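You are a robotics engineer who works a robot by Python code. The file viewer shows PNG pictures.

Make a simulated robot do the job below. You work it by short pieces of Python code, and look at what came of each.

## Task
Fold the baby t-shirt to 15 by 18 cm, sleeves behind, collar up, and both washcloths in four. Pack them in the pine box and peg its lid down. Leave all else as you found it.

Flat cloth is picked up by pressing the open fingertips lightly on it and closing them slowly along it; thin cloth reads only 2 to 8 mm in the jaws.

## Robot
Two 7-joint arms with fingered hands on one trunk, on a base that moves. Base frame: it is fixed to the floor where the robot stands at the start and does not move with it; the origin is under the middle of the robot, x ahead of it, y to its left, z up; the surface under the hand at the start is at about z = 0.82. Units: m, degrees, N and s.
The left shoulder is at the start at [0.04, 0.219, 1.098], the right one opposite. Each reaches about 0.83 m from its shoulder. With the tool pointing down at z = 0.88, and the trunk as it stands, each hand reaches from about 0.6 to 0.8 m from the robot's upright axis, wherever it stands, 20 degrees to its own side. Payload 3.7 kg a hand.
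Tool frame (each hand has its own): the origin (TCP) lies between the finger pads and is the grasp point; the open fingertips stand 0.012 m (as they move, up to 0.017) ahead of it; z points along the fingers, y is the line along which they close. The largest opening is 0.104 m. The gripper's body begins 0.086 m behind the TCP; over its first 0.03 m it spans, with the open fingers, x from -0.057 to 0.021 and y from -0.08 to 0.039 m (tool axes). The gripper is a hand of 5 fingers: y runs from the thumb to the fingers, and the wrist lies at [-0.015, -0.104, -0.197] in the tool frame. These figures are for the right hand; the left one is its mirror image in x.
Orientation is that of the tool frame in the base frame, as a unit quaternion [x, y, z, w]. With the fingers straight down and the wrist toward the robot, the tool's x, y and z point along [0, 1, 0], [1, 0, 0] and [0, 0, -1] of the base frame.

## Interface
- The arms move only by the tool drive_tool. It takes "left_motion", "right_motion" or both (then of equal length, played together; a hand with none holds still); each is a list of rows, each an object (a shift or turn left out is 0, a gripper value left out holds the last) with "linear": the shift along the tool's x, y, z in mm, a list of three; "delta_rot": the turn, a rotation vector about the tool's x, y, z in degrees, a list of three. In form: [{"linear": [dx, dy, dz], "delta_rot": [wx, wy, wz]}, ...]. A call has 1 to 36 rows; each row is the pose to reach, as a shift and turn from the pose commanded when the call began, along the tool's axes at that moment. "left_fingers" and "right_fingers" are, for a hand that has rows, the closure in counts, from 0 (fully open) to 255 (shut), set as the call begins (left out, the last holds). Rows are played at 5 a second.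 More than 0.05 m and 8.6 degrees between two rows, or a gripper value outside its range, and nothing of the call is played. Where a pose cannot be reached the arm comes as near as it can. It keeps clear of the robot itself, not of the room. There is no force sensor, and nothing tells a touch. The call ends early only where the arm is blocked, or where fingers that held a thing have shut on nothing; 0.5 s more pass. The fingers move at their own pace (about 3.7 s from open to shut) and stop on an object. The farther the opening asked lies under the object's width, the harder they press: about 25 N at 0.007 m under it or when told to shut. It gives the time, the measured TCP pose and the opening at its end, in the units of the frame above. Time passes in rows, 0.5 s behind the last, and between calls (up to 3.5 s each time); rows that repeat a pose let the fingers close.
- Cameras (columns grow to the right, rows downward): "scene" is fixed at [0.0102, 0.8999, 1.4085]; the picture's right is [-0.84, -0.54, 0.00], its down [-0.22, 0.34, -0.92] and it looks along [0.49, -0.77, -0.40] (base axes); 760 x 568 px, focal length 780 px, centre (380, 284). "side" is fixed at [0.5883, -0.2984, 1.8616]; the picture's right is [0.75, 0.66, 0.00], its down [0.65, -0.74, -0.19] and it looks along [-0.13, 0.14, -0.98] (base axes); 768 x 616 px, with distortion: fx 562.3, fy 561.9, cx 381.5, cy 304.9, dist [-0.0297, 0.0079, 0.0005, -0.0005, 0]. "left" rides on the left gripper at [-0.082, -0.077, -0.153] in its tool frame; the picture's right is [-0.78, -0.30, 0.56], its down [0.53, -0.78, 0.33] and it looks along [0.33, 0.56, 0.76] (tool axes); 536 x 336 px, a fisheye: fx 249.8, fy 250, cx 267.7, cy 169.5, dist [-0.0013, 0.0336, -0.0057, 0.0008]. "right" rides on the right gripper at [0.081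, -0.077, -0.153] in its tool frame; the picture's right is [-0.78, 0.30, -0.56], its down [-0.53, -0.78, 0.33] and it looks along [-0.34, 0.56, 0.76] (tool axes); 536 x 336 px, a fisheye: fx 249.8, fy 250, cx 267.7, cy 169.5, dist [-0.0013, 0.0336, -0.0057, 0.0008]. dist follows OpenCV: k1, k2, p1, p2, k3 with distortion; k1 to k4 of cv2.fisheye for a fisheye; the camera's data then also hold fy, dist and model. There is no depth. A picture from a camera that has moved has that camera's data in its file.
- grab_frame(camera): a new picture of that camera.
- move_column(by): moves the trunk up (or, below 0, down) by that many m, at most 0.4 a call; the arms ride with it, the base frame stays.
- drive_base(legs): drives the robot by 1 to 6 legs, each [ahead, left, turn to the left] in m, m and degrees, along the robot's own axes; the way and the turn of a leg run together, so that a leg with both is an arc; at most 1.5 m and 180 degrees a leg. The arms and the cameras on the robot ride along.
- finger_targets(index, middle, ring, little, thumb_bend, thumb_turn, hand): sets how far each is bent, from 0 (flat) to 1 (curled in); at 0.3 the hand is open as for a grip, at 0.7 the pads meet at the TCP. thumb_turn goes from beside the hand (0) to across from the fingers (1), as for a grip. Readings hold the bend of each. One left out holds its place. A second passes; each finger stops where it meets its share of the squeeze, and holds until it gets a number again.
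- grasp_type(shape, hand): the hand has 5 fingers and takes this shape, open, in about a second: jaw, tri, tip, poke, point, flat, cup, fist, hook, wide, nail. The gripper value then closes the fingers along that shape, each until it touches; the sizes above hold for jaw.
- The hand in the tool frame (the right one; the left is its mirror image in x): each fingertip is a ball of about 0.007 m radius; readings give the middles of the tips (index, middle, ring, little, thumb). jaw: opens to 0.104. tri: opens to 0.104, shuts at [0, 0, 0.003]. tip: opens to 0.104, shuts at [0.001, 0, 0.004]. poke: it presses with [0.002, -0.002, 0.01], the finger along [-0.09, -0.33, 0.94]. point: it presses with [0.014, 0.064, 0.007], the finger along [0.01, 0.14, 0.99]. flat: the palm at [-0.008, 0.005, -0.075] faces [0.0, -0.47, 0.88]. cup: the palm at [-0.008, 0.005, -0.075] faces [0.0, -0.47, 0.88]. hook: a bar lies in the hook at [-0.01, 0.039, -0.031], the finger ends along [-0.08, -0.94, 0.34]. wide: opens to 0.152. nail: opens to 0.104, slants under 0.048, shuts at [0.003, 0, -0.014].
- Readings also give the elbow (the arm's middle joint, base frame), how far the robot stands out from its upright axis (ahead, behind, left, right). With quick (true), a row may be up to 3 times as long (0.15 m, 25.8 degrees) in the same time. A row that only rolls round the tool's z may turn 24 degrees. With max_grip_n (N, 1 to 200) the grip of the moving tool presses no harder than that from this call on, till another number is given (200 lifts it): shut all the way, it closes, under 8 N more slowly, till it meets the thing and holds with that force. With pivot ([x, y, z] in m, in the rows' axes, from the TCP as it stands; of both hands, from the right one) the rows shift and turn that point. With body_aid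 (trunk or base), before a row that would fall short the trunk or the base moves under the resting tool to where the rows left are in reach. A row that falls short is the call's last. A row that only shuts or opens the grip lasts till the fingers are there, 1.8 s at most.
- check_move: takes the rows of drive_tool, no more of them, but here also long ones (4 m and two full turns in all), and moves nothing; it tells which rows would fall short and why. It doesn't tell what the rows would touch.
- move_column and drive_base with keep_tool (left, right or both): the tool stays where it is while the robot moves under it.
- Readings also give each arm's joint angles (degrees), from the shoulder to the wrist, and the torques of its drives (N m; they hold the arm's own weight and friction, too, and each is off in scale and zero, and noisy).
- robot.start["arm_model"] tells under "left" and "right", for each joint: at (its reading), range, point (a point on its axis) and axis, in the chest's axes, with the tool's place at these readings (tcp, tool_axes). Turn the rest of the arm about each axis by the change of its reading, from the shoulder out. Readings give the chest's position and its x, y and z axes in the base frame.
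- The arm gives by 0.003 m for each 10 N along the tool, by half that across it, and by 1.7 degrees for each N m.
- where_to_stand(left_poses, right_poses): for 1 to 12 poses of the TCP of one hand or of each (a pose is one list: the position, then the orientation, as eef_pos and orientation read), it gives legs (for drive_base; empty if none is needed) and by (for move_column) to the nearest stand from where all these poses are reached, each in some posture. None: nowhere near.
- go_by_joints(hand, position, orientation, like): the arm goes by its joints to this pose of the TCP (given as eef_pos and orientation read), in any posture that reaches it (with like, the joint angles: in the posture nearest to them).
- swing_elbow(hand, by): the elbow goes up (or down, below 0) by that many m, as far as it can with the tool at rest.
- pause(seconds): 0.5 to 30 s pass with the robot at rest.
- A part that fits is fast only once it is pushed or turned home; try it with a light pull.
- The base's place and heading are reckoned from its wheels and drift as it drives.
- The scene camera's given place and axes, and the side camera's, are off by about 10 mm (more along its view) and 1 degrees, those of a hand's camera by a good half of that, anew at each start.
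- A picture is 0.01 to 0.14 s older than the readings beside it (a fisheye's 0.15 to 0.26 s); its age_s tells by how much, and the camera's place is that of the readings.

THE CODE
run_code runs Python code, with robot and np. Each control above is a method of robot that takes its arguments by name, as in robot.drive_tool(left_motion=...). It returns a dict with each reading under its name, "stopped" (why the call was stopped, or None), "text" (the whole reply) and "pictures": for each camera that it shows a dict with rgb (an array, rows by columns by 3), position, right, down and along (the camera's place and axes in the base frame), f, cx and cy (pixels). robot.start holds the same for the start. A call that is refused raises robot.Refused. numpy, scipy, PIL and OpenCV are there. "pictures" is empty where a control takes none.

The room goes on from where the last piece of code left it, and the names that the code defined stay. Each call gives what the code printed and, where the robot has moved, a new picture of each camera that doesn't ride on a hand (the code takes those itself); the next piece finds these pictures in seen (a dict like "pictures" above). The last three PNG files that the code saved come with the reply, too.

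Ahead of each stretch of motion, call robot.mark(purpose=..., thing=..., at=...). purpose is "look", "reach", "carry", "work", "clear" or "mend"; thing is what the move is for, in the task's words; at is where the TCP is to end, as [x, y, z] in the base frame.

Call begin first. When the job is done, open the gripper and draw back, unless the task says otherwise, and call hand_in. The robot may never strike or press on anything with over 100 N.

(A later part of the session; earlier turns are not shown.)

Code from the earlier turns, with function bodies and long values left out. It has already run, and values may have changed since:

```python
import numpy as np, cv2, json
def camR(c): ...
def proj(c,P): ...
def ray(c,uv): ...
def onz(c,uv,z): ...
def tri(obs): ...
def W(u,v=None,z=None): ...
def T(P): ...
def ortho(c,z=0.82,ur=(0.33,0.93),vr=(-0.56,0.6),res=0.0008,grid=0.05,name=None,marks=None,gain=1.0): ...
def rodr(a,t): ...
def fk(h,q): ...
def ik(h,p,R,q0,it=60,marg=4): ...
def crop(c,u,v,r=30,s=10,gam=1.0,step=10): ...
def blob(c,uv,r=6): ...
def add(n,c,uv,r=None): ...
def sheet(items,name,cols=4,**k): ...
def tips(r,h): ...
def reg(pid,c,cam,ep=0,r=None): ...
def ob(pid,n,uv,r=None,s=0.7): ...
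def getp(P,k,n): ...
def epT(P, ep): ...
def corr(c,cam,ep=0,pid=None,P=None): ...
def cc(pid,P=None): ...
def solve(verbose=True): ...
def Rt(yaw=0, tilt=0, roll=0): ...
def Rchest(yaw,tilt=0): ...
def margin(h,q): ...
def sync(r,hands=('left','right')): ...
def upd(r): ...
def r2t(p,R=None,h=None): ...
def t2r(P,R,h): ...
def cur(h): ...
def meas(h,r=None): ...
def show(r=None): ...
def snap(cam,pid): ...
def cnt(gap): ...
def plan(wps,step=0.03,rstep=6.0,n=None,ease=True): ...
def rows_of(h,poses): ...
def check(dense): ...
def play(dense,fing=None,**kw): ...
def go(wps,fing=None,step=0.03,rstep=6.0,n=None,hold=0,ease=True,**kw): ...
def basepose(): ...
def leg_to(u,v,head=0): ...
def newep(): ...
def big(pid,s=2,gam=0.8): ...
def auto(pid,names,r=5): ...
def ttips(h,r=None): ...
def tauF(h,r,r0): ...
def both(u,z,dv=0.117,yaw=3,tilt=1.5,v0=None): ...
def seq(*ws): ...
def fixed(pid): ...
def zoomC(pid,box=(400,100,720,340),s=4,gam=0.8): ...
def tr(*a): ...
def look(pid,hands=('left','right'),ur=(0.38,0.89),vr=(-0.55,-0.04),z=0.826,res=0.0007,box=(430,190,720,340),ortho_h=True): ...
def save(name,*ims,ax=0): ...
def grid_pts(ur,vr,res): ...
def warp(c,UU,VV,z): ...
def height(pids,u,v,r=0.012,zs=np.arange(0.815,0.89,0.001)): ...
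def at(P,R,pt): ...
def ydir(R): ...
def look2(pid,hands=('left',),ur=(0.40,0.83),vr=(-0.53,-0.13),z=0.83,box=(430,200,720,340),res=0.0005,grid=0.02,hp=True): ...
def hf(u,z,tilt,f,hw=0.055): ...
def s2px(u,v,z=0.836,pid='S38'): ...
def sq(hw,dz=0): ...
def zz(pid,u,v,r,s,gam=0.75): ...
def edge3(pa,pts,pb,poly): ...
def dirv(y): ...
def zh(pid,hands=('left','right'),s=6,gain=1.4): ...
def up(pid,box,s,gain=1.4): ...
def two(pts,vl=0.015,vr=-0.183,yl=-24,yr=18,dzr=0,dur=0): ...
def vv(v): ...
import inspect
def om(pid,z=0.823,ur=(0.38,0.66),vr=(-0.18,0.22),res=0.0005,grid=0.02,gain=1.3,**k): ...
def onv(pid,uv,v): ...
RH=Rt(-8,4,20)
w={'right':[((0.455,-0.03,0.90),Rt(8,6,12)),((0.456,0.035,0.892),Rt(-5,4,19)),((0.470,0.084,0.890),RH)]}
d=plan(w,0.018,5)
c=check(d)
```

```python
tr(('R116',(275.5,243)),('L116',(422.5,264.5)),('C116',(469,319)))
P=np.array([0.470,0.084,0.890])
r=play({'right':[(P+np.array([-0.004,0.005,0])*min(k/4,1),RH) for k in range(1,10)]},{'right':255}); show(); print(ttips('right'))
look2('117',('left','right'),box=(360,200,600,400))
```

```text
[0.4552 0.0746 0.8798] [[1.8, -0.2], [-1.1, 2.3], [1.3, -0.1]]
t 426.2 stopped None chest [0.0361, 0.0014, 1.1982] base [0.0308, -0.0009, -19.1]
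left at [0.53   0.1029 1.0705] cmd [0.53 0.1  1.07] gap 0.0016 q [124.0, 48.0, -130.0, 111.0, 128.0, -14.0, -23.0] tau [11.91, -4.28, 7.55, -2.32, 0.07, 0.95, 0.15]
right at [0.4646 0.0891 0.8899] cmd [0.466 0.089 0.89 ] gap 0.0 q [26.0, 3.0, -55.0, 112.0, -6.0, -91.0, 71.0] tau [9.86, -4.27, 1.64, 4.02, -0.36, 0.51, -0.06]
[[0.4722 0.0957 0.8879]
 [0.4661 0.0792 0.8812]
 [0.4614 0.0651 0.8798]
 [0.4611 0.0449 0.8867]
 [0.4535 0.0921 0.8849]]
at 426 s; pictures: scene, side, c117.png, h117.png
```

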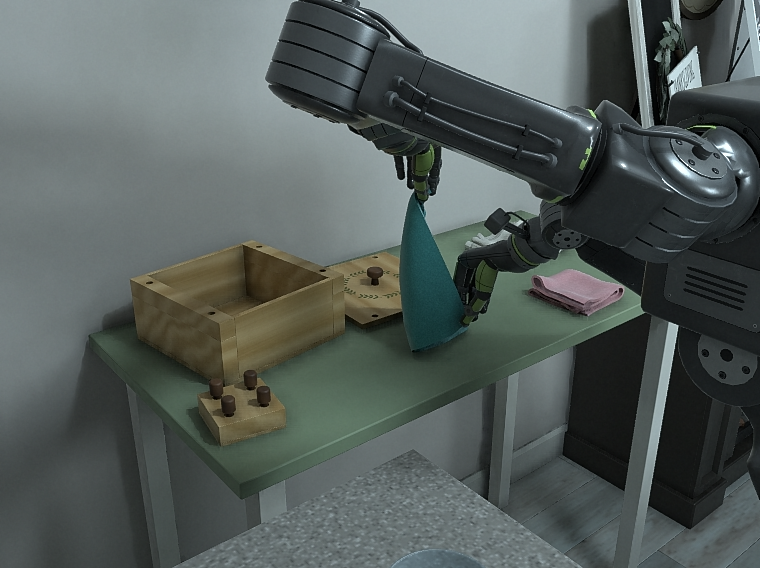

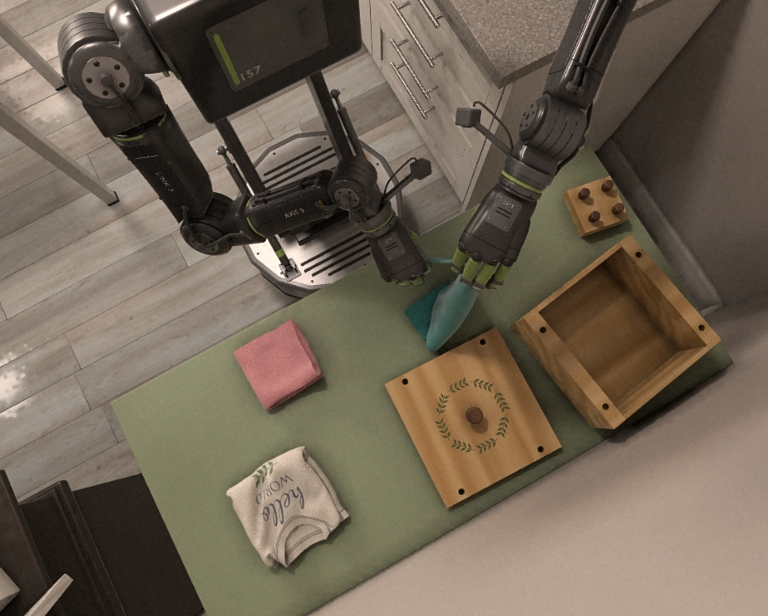

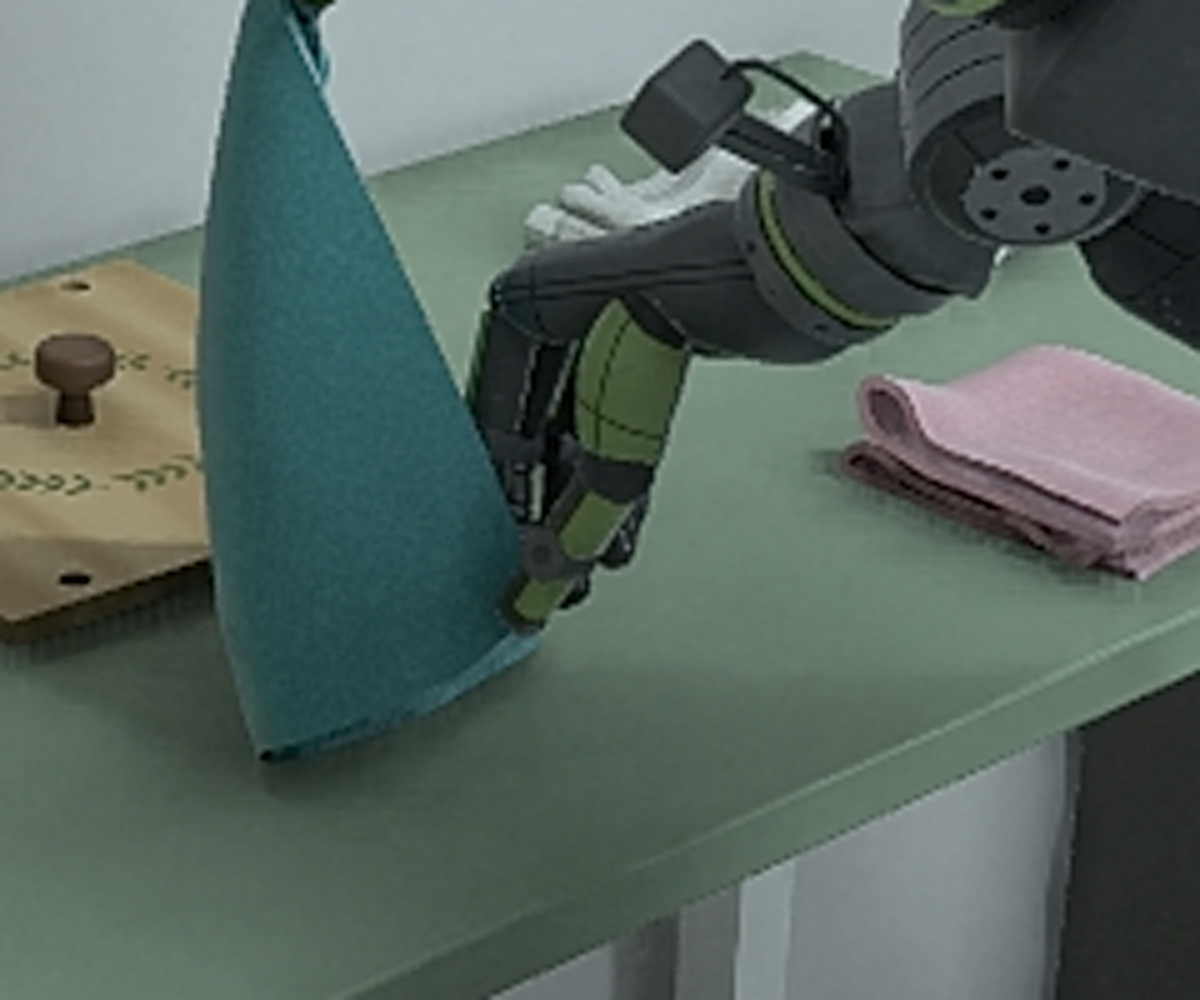

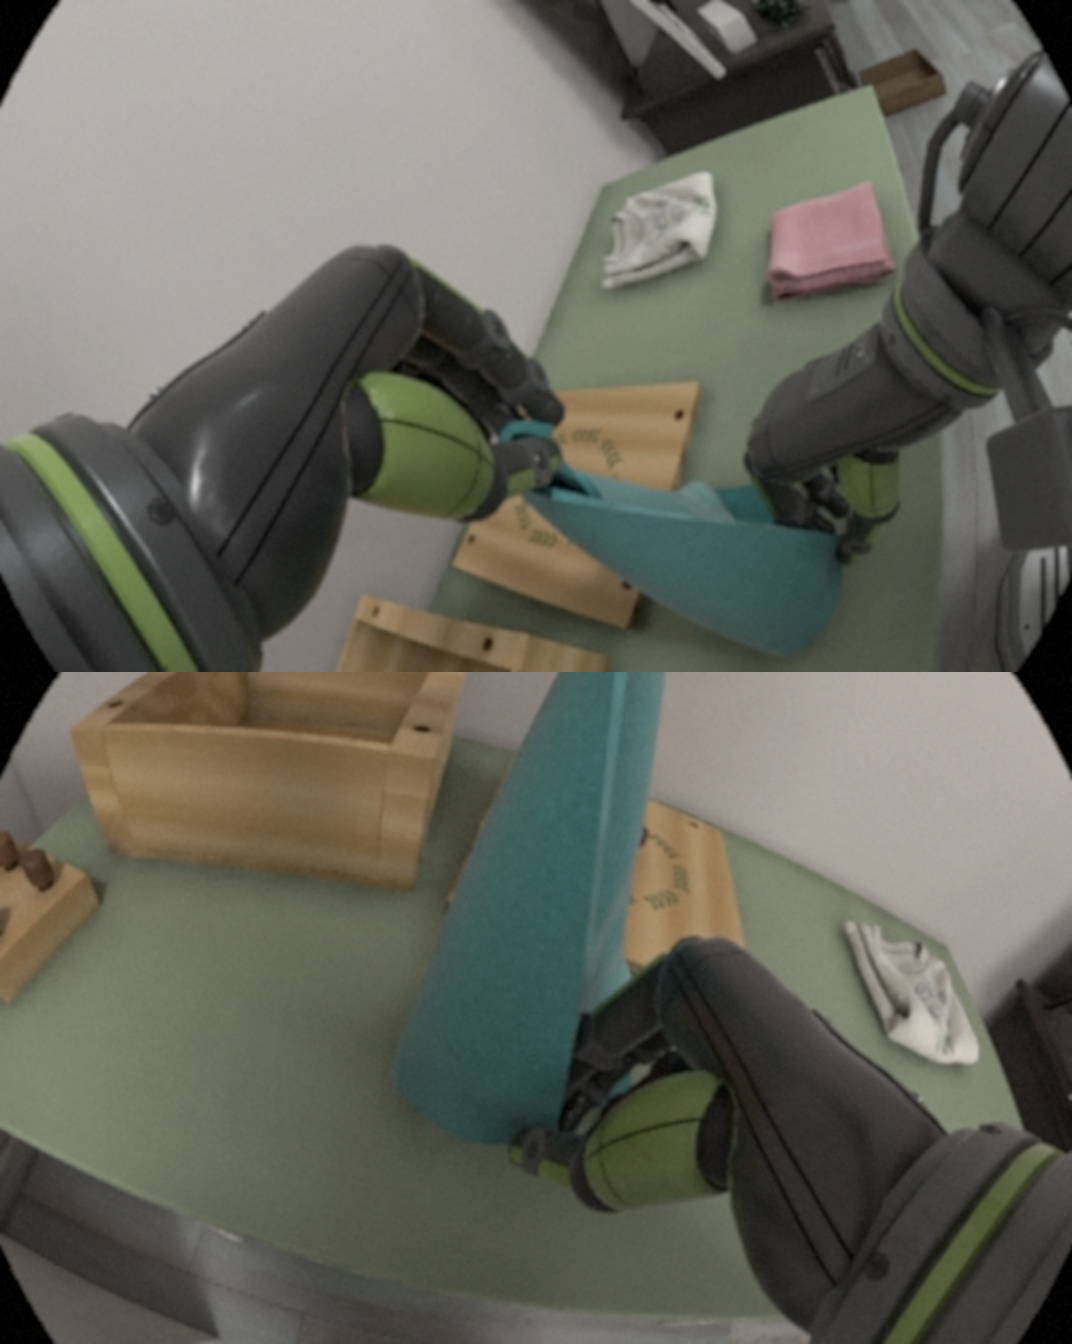

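```python
w={'right':[((0.46,0.02,0.925),Rt(2,6,16)),((0.47,-0.05,0.99),Rt(12,9,8)),((0.48,-0.085,1.06),Rt(18,12,2)),((0.485,-0.092,1.11),Rt(20,14,0))],
   'left':[((0.52,0.11,1.085),Rt(-48,19)),((0.505,0.12,1.10),Rt(-36,17)),((0.495,0.125,1.11),Rt(-25,15)),((0.487,0.123,1.11),Rt(-18,14))]}
d=plan(w,0.016,4)
c=check(d); print(c[:100],len(d['right']))
if c.startswith('every'):
    robot.mark(purpose='mend',thing='teal washcloth',at=W(0.485,-0.092,1.11).tolist())
    r=play(d); show()
    look2('118',('left','right'),box=(360,150,600,380))
```

```text
every row is in reach
left fingertips at the last pose, as now bent (base frame): [[0.499, -0.048, 1 22
t 431.1 stopped None chest [0.0358, 0.0001, 1.1988] base [0.0308, -0.0009, -19.1]
left at [0.487  0.1226 1.1123] cmd [0.487 0.123 1.11 ] gap 0.0 q [133.0, 47.0, -120.0, 132.0, 61.0, -54.0, 81.0] tau [9.14, -3.05, 4.74, -4.1, -0.87, -1.57, -0.24]
right at [ 0.483  -0.0907  1.1098] cmd [ 0.485 -0.092  1.11 ] gap 0.0 q [59.0, 32.0, -36.0, 132.0, 45.0, -102.0, 43.0] tau [12.35, 4.68, 4.38, -0.92, -1.36, -0.75, -0.38]
at 432 s; pictures: scene, side, c118.png, h118.png
```

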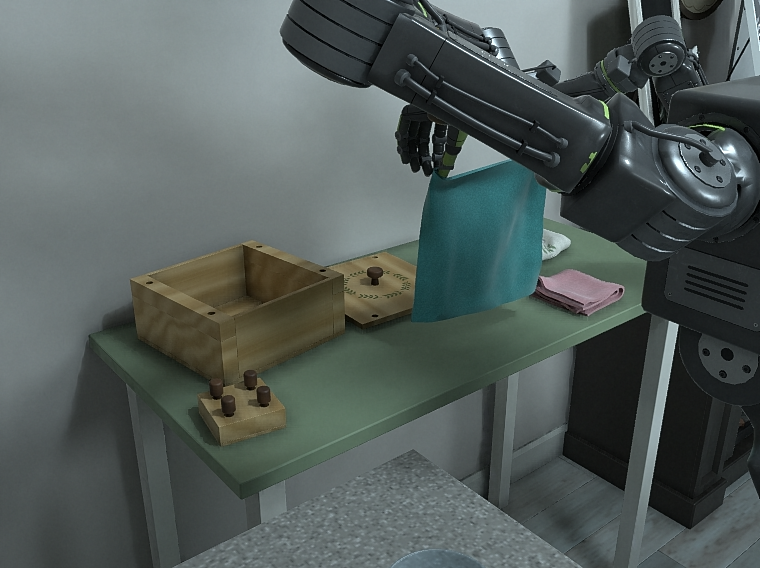

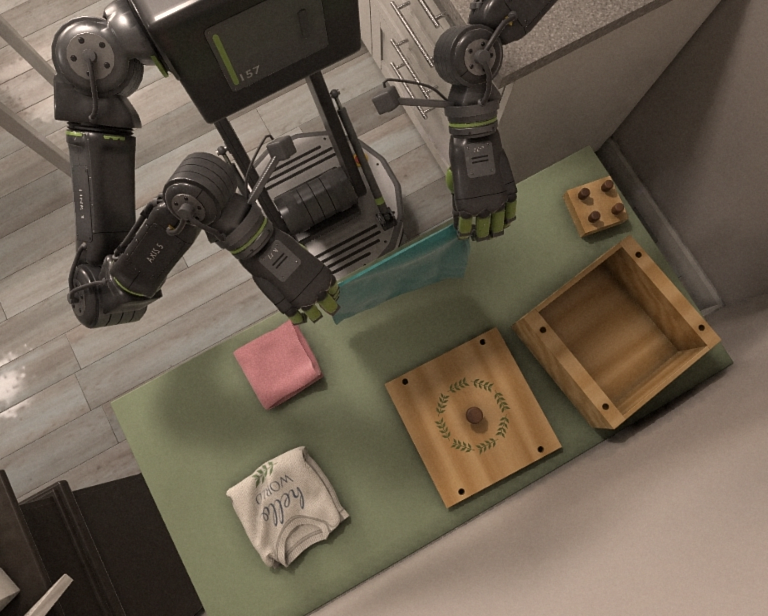

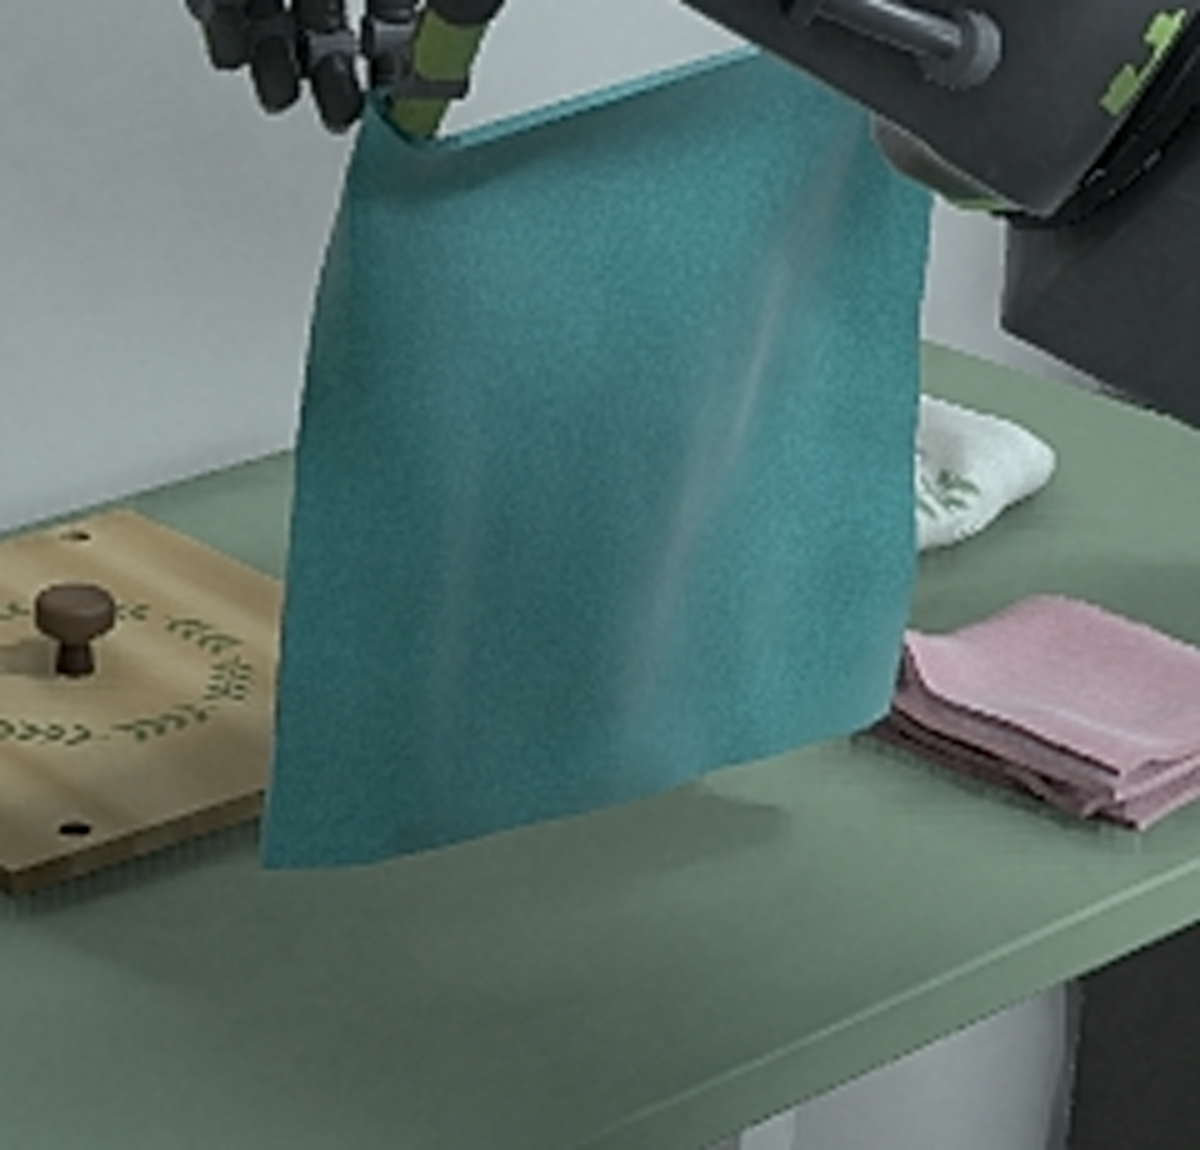

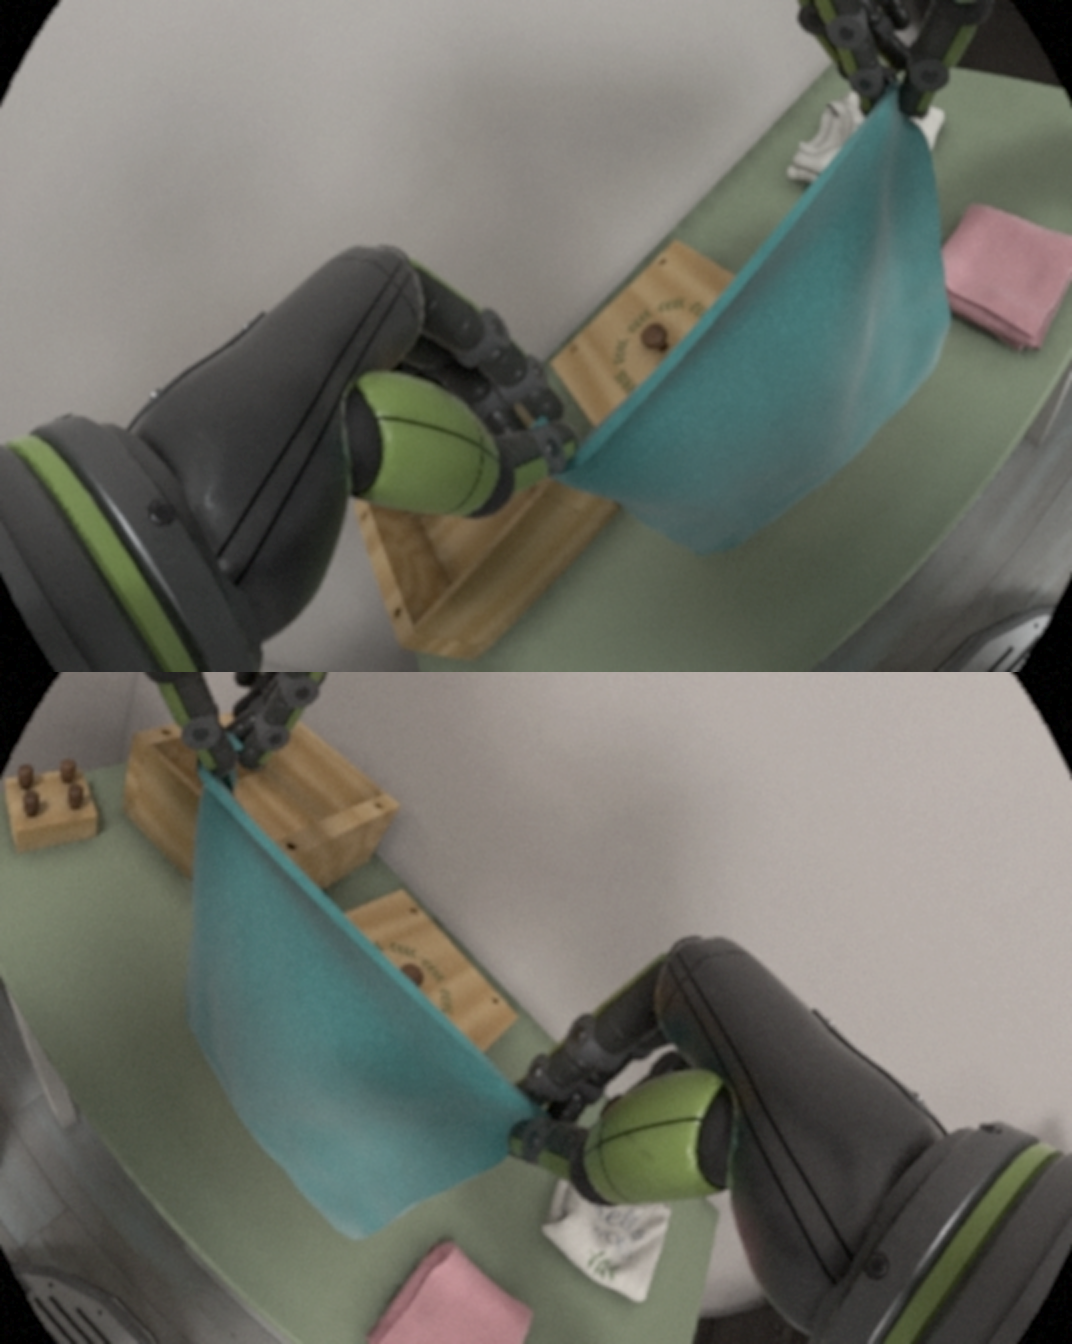

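```python
fixed('119'); snap('left','L119'); snap('right','R119')
save('a.png',up('S119',(325,215,485,335),6,1.5),up('C119',(400,280,560,335),6,1.5),ax=0)
save('b.png',up('L119',(250,190,400,290),5,1.6),up('R119',(80,20,160,80),8,1.6),ax=1)
save('c.png',up('L119',(410,0,500,190),4,1.6),up('R119',(140,190,300,300),6,1.6),ax=1)
```

```text
at 433 s; pictures: a.png, b.png, c.png
```

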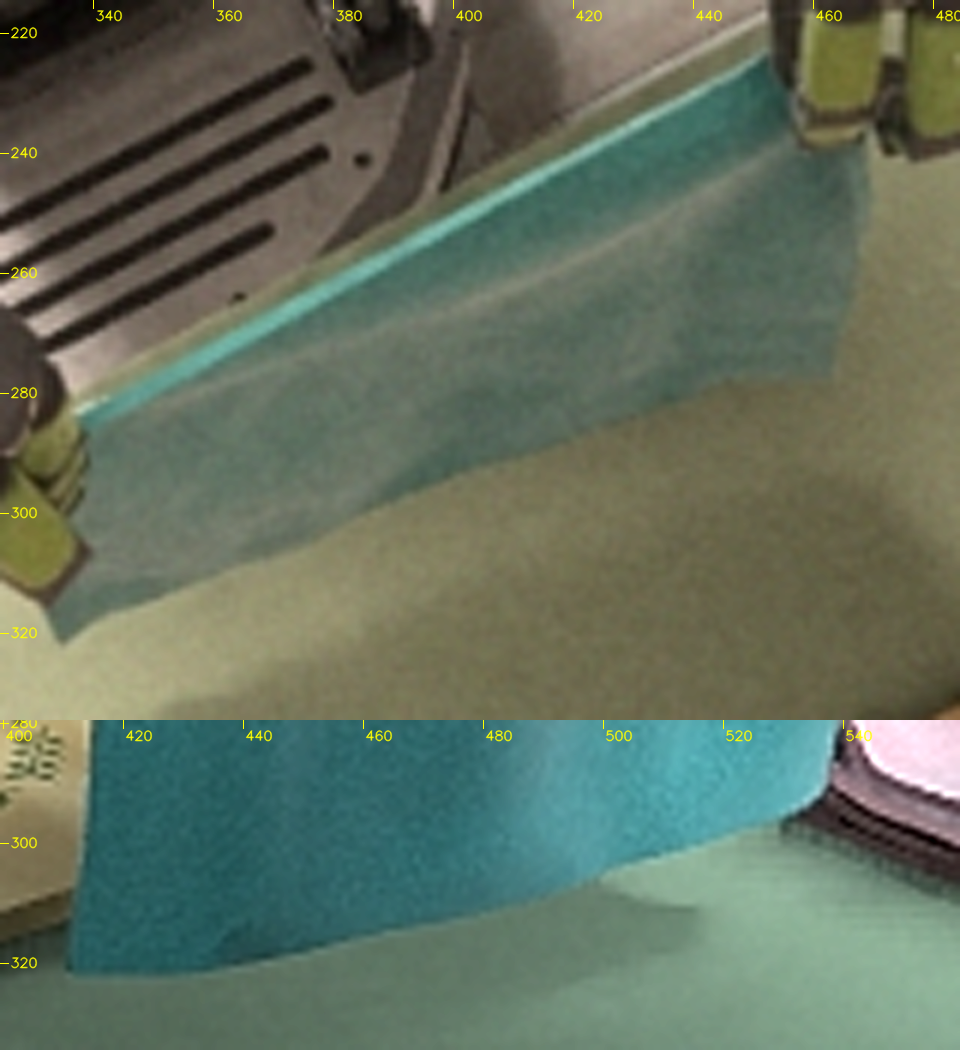

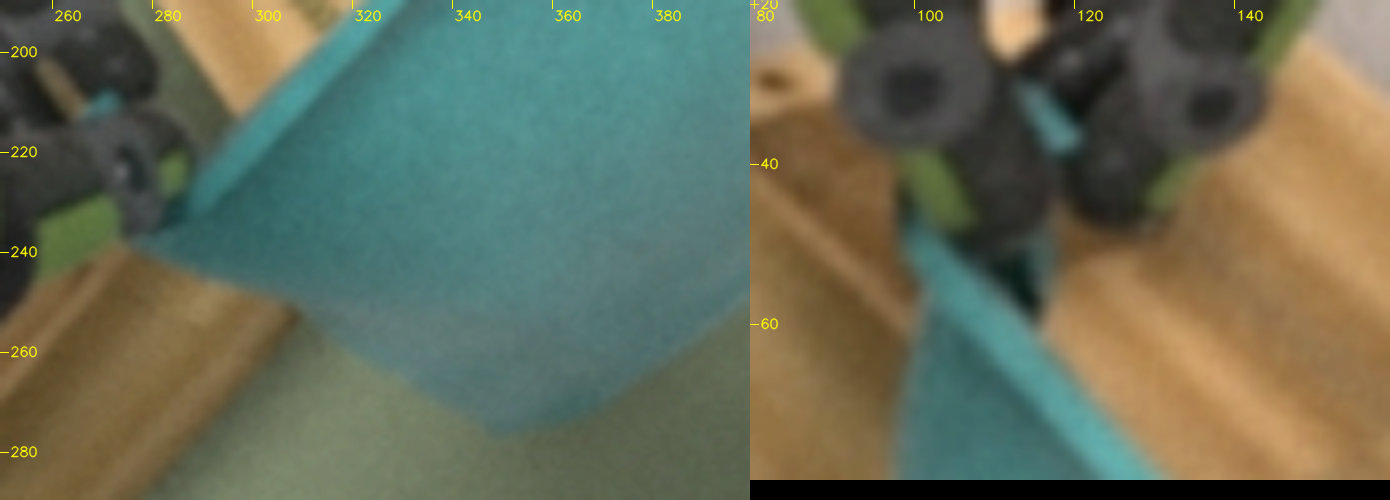

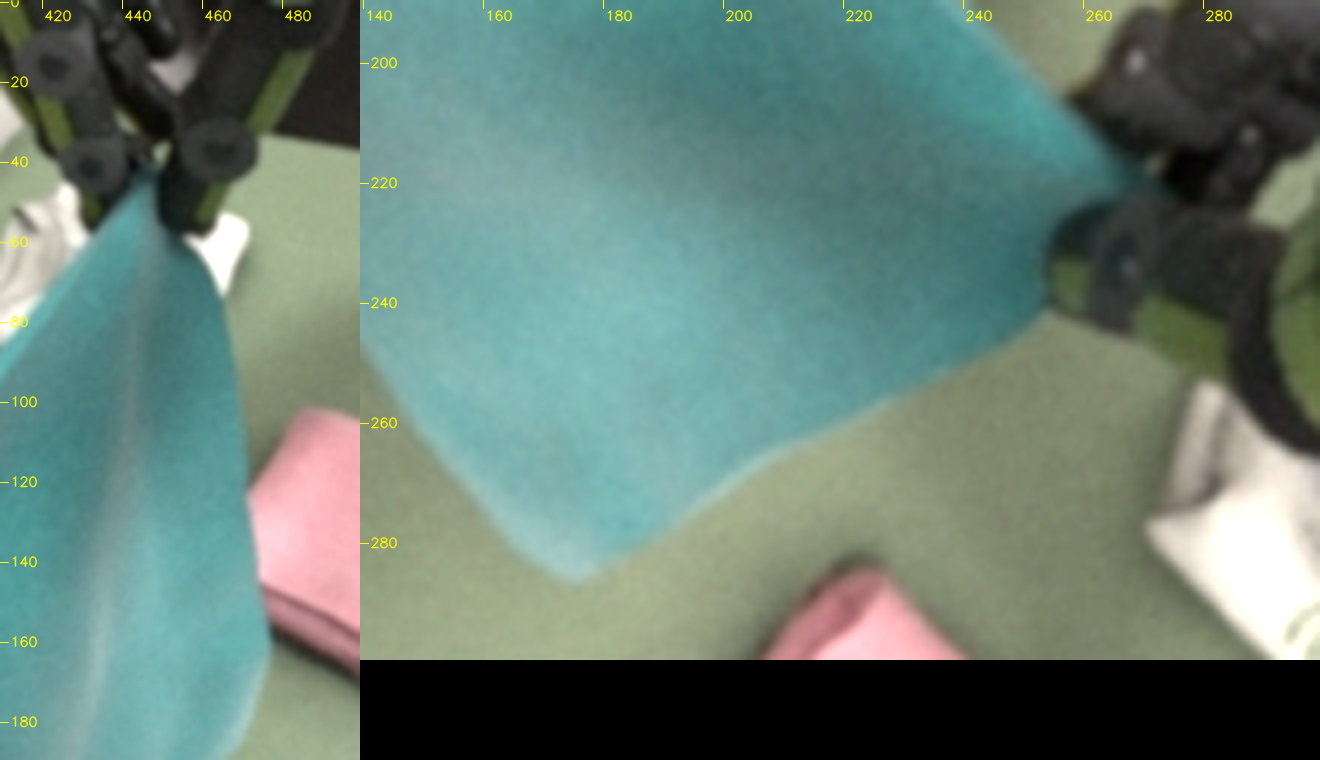

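```python
tr(('S119',(463,277)),('C119',(411,321)))
tr(('S119',(335,322)),('C119',(535,290)))
w=two([(0.448,1.085,13),(0.442,1.056,11),(0.468,1.034,10),(0.520,1.004,8),(0.580,0.964,6),(0.622,0.932,5)],vl=0.103,vr=-0.105,yl=-18,yr=20,dzr=0.0)
d=plan(w,0.016,5)
print(check(d)[:80])
```

```text
[0.5155 0.1414 0.8737] [[0.1, 0.0], [0.1, -0.0]]
[ 0.4769 -0.0985  0.8726] [[0.0, 0.0], [0.0, -0.0]]
every row is in reach
left fingertips at the last pose, as now bent (base frame)
at 433 s; pictures: scene, side
```

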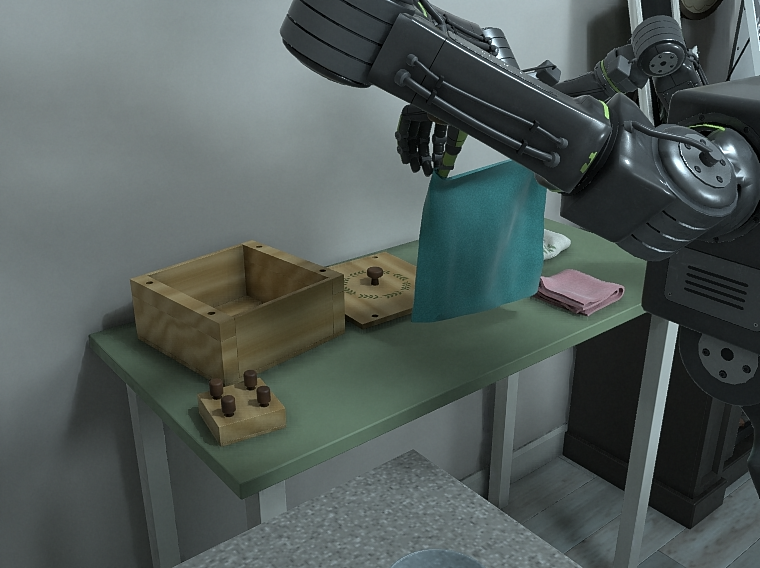

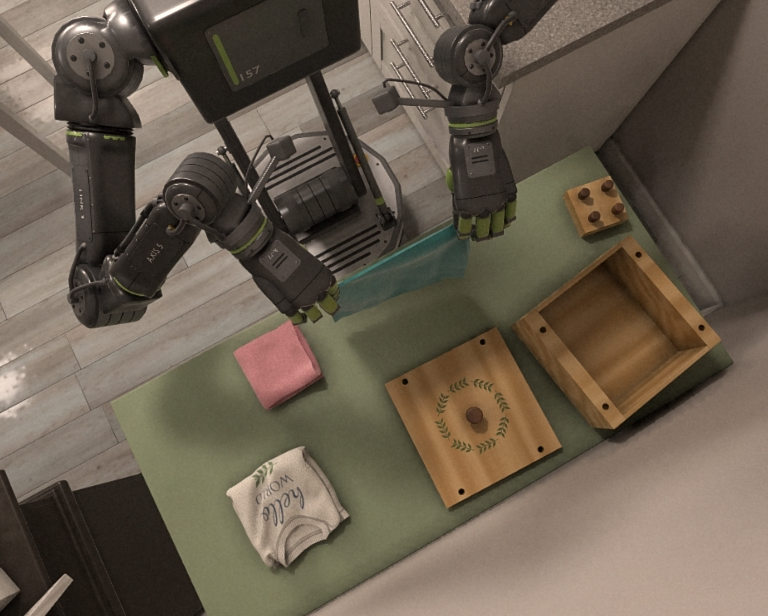

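```python
w=two([(0.445,1.088,14),(0.425,1.061,13),(0.455,1.040,11),(0.510,1.008,9),(0.575,0.966,7),(0.628,0.931,5)],vl=0.102,vr=-0.106,yl=-18,yr=20,dzr=0.0)
d=plan(w,0.014,5)
c=check(d); print(c[:80],len(d['left']))
if c.startswith('every'):
    robot.mark(purpose='work',thing='teal washcloth',at=W(0.628,0.102,0.931).tolist())
    r=play(d); show()
    look2('120',('left','right'),box=(360,220,600,380))
    save('a.png',om('S120',z=0.824),om('C120',z=0.824),ax=0)
```

```text
right hand would fall short: row 7, 8 (row 7: joint 4 at its end (1 is at the sh 27
at 433 s; pictures: scene, side
```

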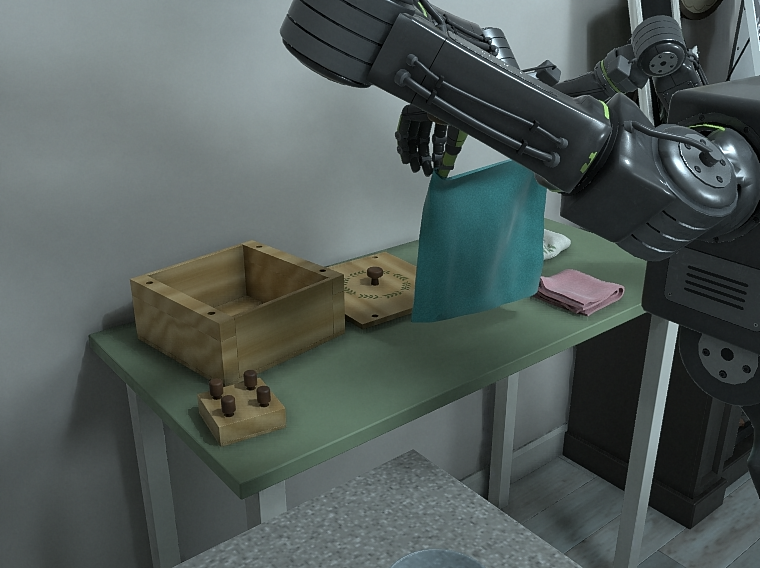

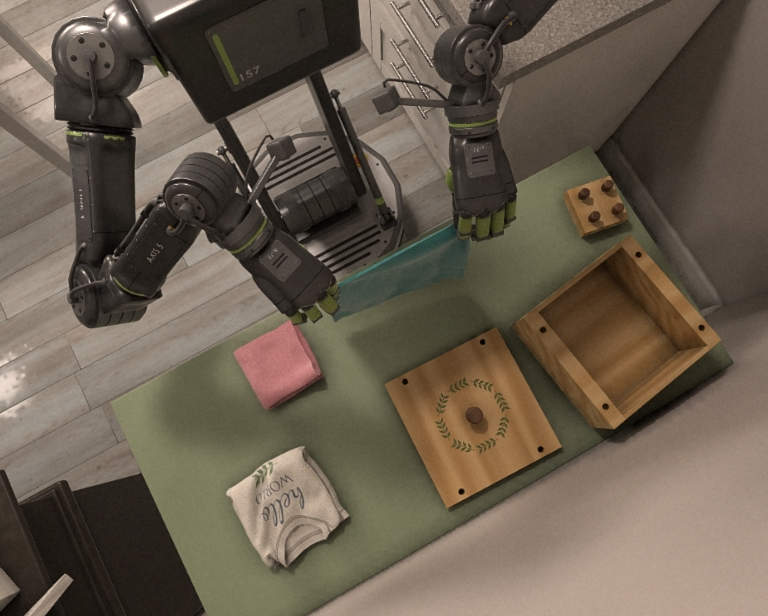

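```python
w=two([(0.445,1.088,12),(0.425,1.061,10),(0.455,1.040,9),(0.510,1.008,8),(0.575,0.966,7),(0.628,0.931,5)],vl=0.102,vr=-0.106,yl=-18,yr=20,dzr=0.0)
w['right']=[(np.array(p)+[du,0,0],Rr) for (p,Rr),du in zip(w['right'],(0.015,0.023,0.018,0.010,0.004,0))]
d=plan(w,0.014,5)
c=check(d); print(c[:200],len(d['left']))
if c.startswith('every'):
    robot.mark(purpose='work',thing='teal washcloth',at=W(0.628,0.102,0.931).tolist())
    r=play(d); show()
    look2('120',('left','right'),box=(360,220,600,380))
    save('a.png',om('S120',z=0.824),om('C120',z=0.824),ax=0)
```

```text
every row is in reach
left fingertips at the last pose, as now bent (base frame): [[0.627, -0.116, 0.93], [0.634, -0.1, 0.931], [0.65, -0.092, 0.934], [0.66, -0.079, 0.946], [0.615, -0.107, 0.93]]
rig 27
t 438.8 stopped None chest [0.037, -0.0004, 1.1982] base [0.0308, -0.0009, -19.1]
left at [0.6294 0.101  0.9332] cmd [0.628 0.102 0.931] gap 0.0 q [104.0, 28.0, -124.0, 92.0, 55.0, -36.0, 73.0] tau [14.65, 0.19, 5.8, -2.88, -0.82, -0.64, -0.06]
right at [ 0.6263 -0.1046  0.9319] cmd [ 0.628 -0.106  0.931] gap 0.0 q [50.0, 28.0, -46.0, 93.0, 38.0, -72.0, 24.0] tau [15.31, 3.95, 4.85, 1.78, -0.81, 0.19, -0.27]
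at 439 s; pictures: scene, side, c120.png, h120.png, a.png
```

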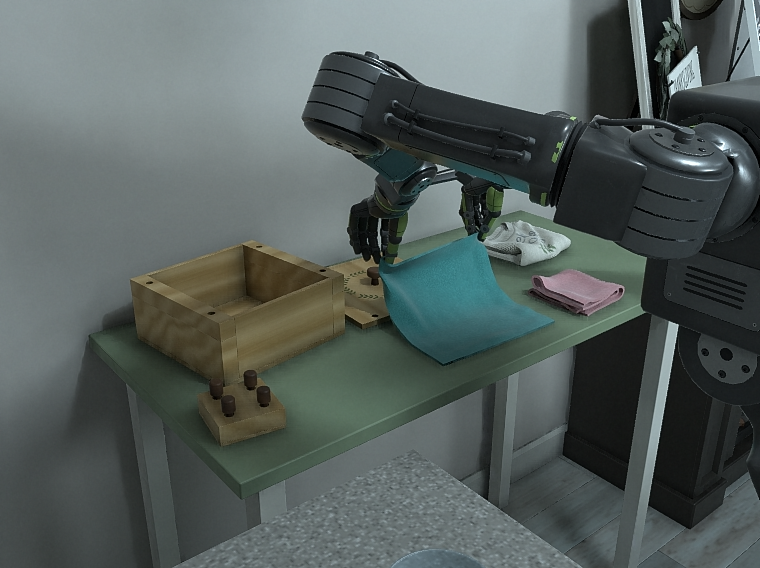

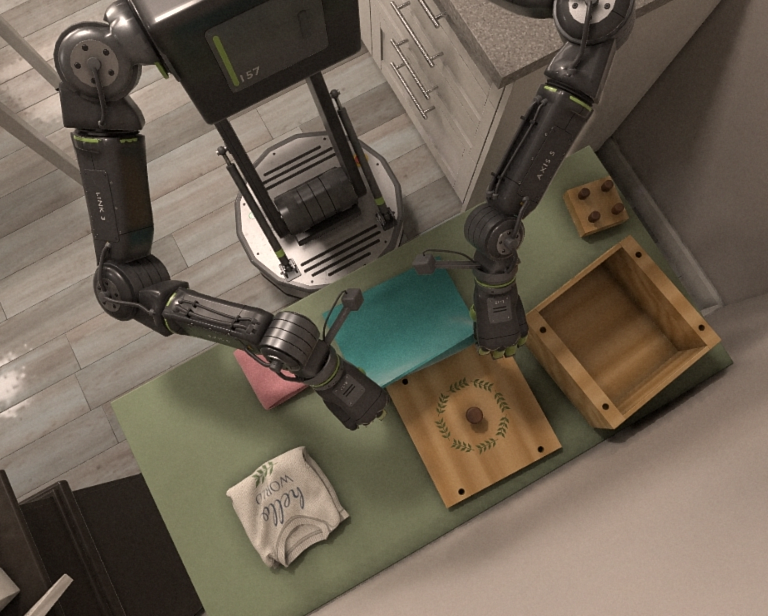

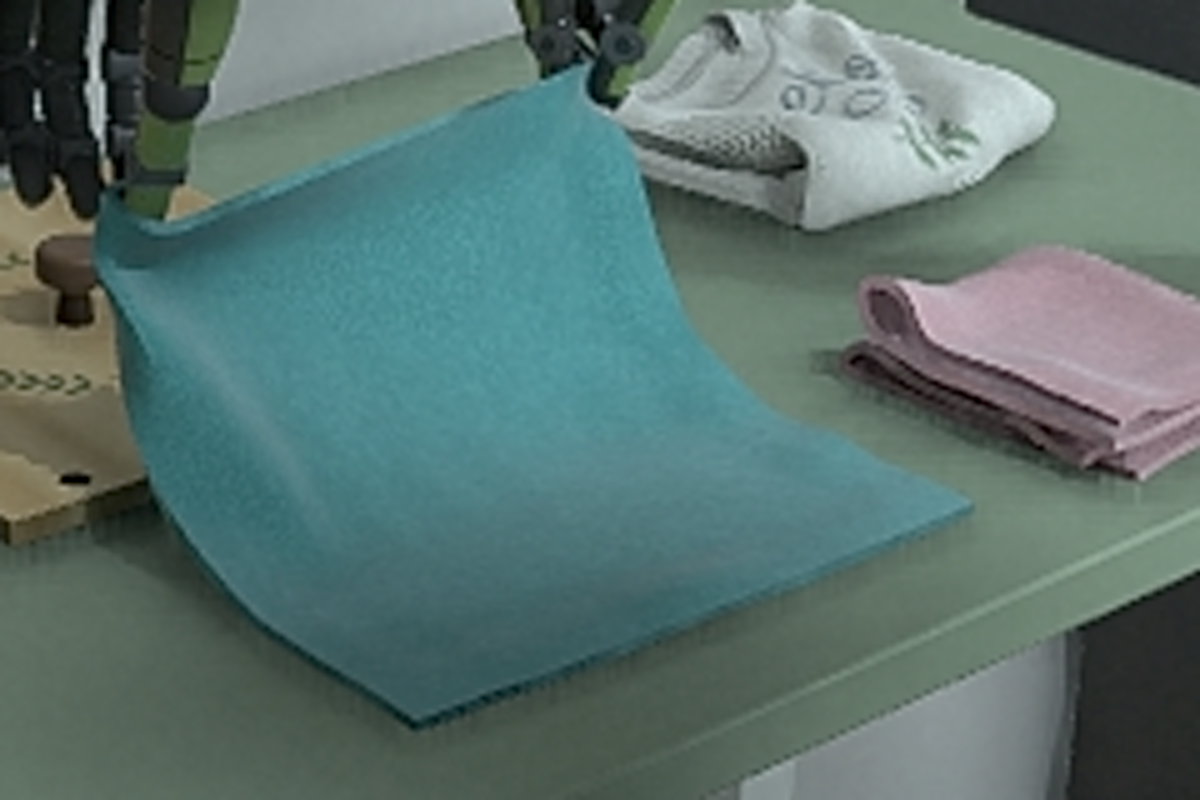

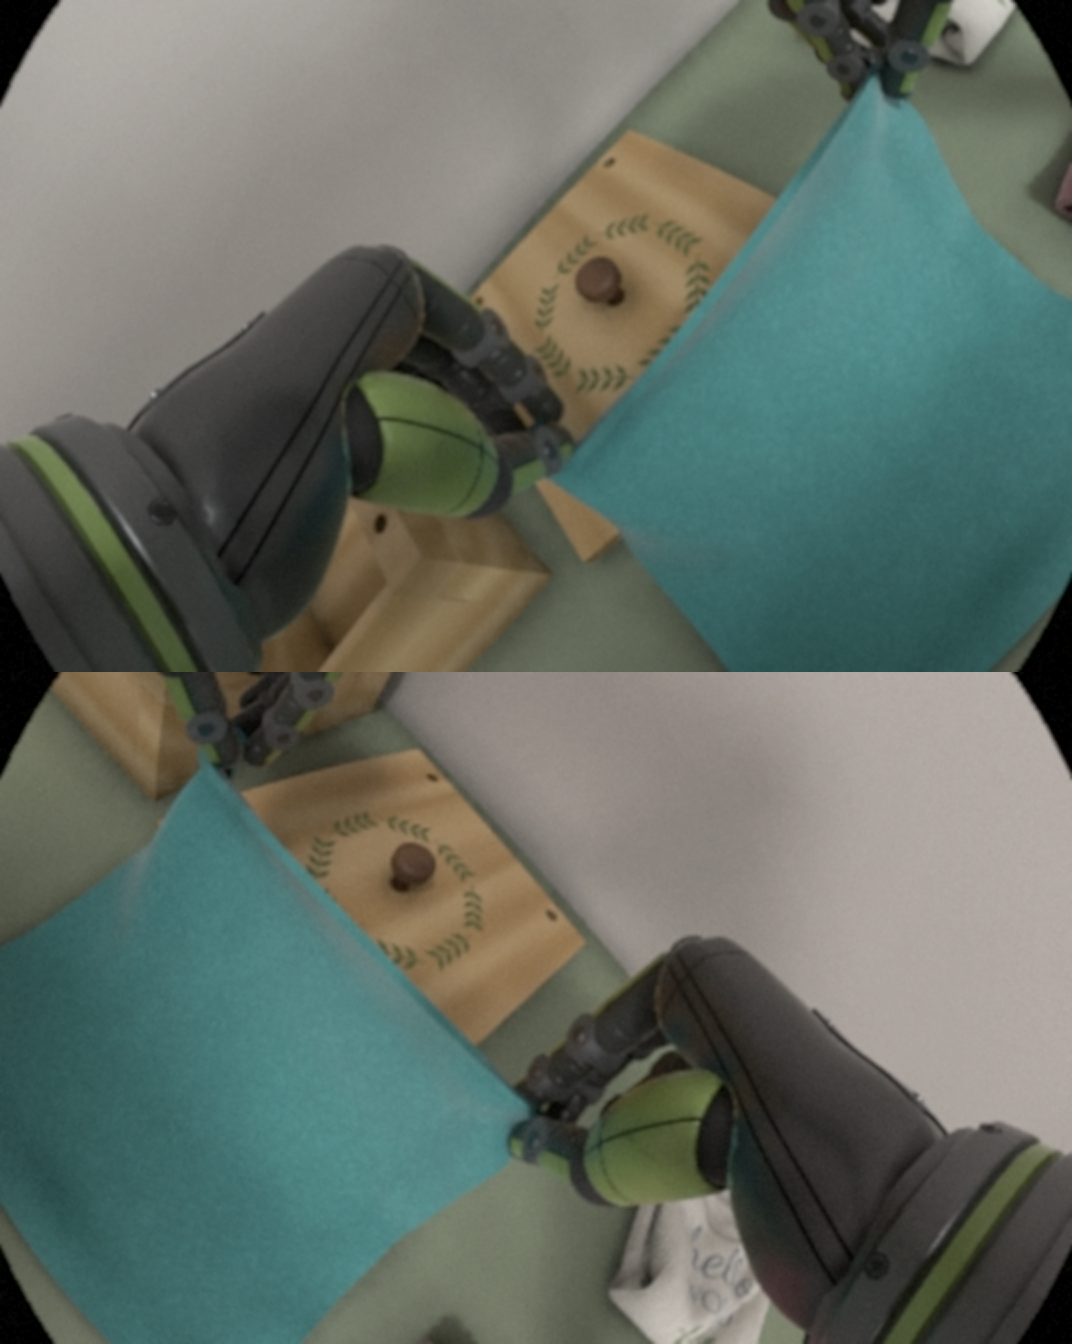

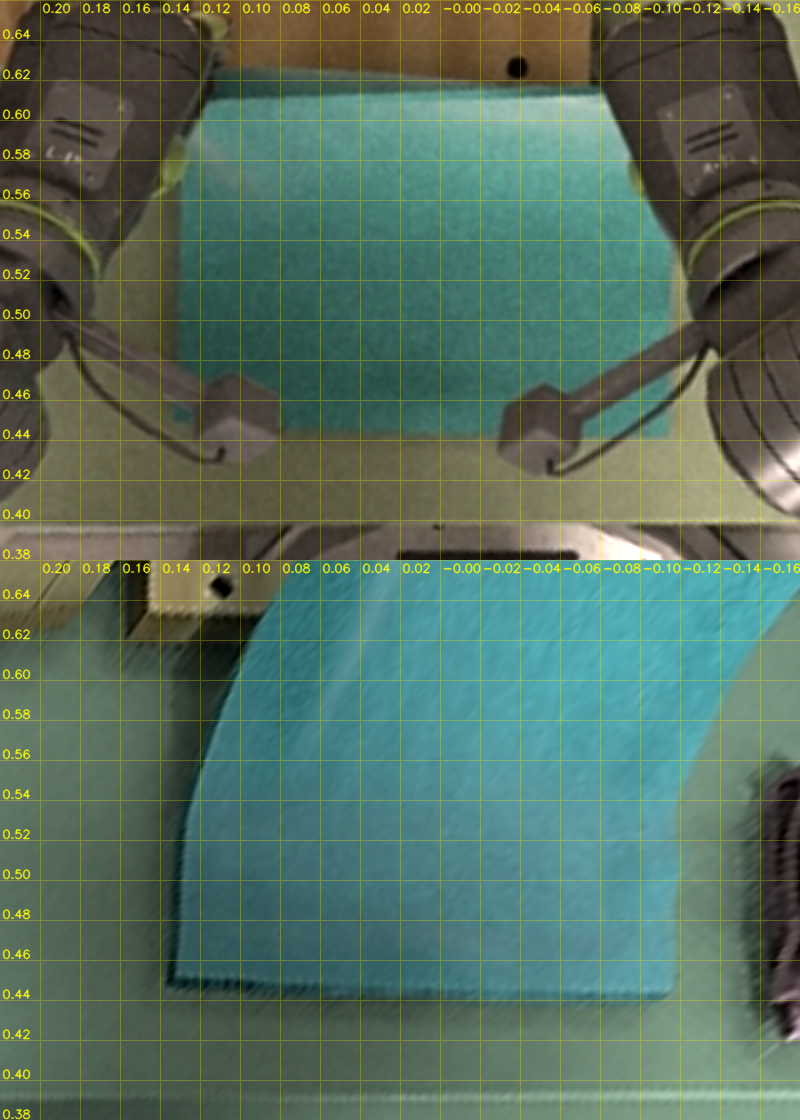

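```python
w=two([(0.580,0.931,7),(0.536,0.922,11),(0.502,0.899,16),(0.482,0.868,21)],vl=0.102,vr=-0.104,yl=-18,yr=20,dzr=0.0)
w['right']=[(np.array(p)+[du,0,0],Rr) for (p,Rr),du in zip(w['right'],(-0.003,-0.005,-0.007,-0.008))]
d=plan(w,0.014,5)
c=check(d); print(c[:80],len(d['left']))
if c.startswith('every'):
    robot.mark(purpose='work',thing='teal washcloth',at=W(0.482,0.102,0.868).tolist())
    r=play(d); show(); print(T(np.array(r['right_elbow'])))
    look2('121',('left','right'),box=(360,240,600,380))
    save('a.png',om('S121',z=0.83),om('L121',z=0.83),om('R121',z=0.83),ax=0)
```

```text
every row is in reach
left fingertips at the last pose, as now bent (base frame) 16
t 442.6 stopped None chest [0.0351, -0.0001, 1.1981] base [0.0308, -0.0009, -19.1]
left at [0.4819 0.1018 0.8683] cmd [0.482 0.102 0.868] gap 0.0 q [82.0, 41.0, -123.0, 126.0, -5.0, -65.0, 107.0] tau [11.09, 0.23, 6.33, 1.52, -0.92, -0.61, 0.12]
right at [ 0.4728 -0.1046  0.868 ] cmd [ 0.474 -0.104  0.868] gap 0.0 q [16.0, 43.0, -46.0, 127.0, 3.0, -56.0, 46.0] tau [8.17, 4.6, 3.44, 3.53, -0.46, 0.22, -0.08]
[ 0.1549 -0.4118  0.9699]
at 443 s; pictures: scene, side, c121.png, h121.png, a.png
```

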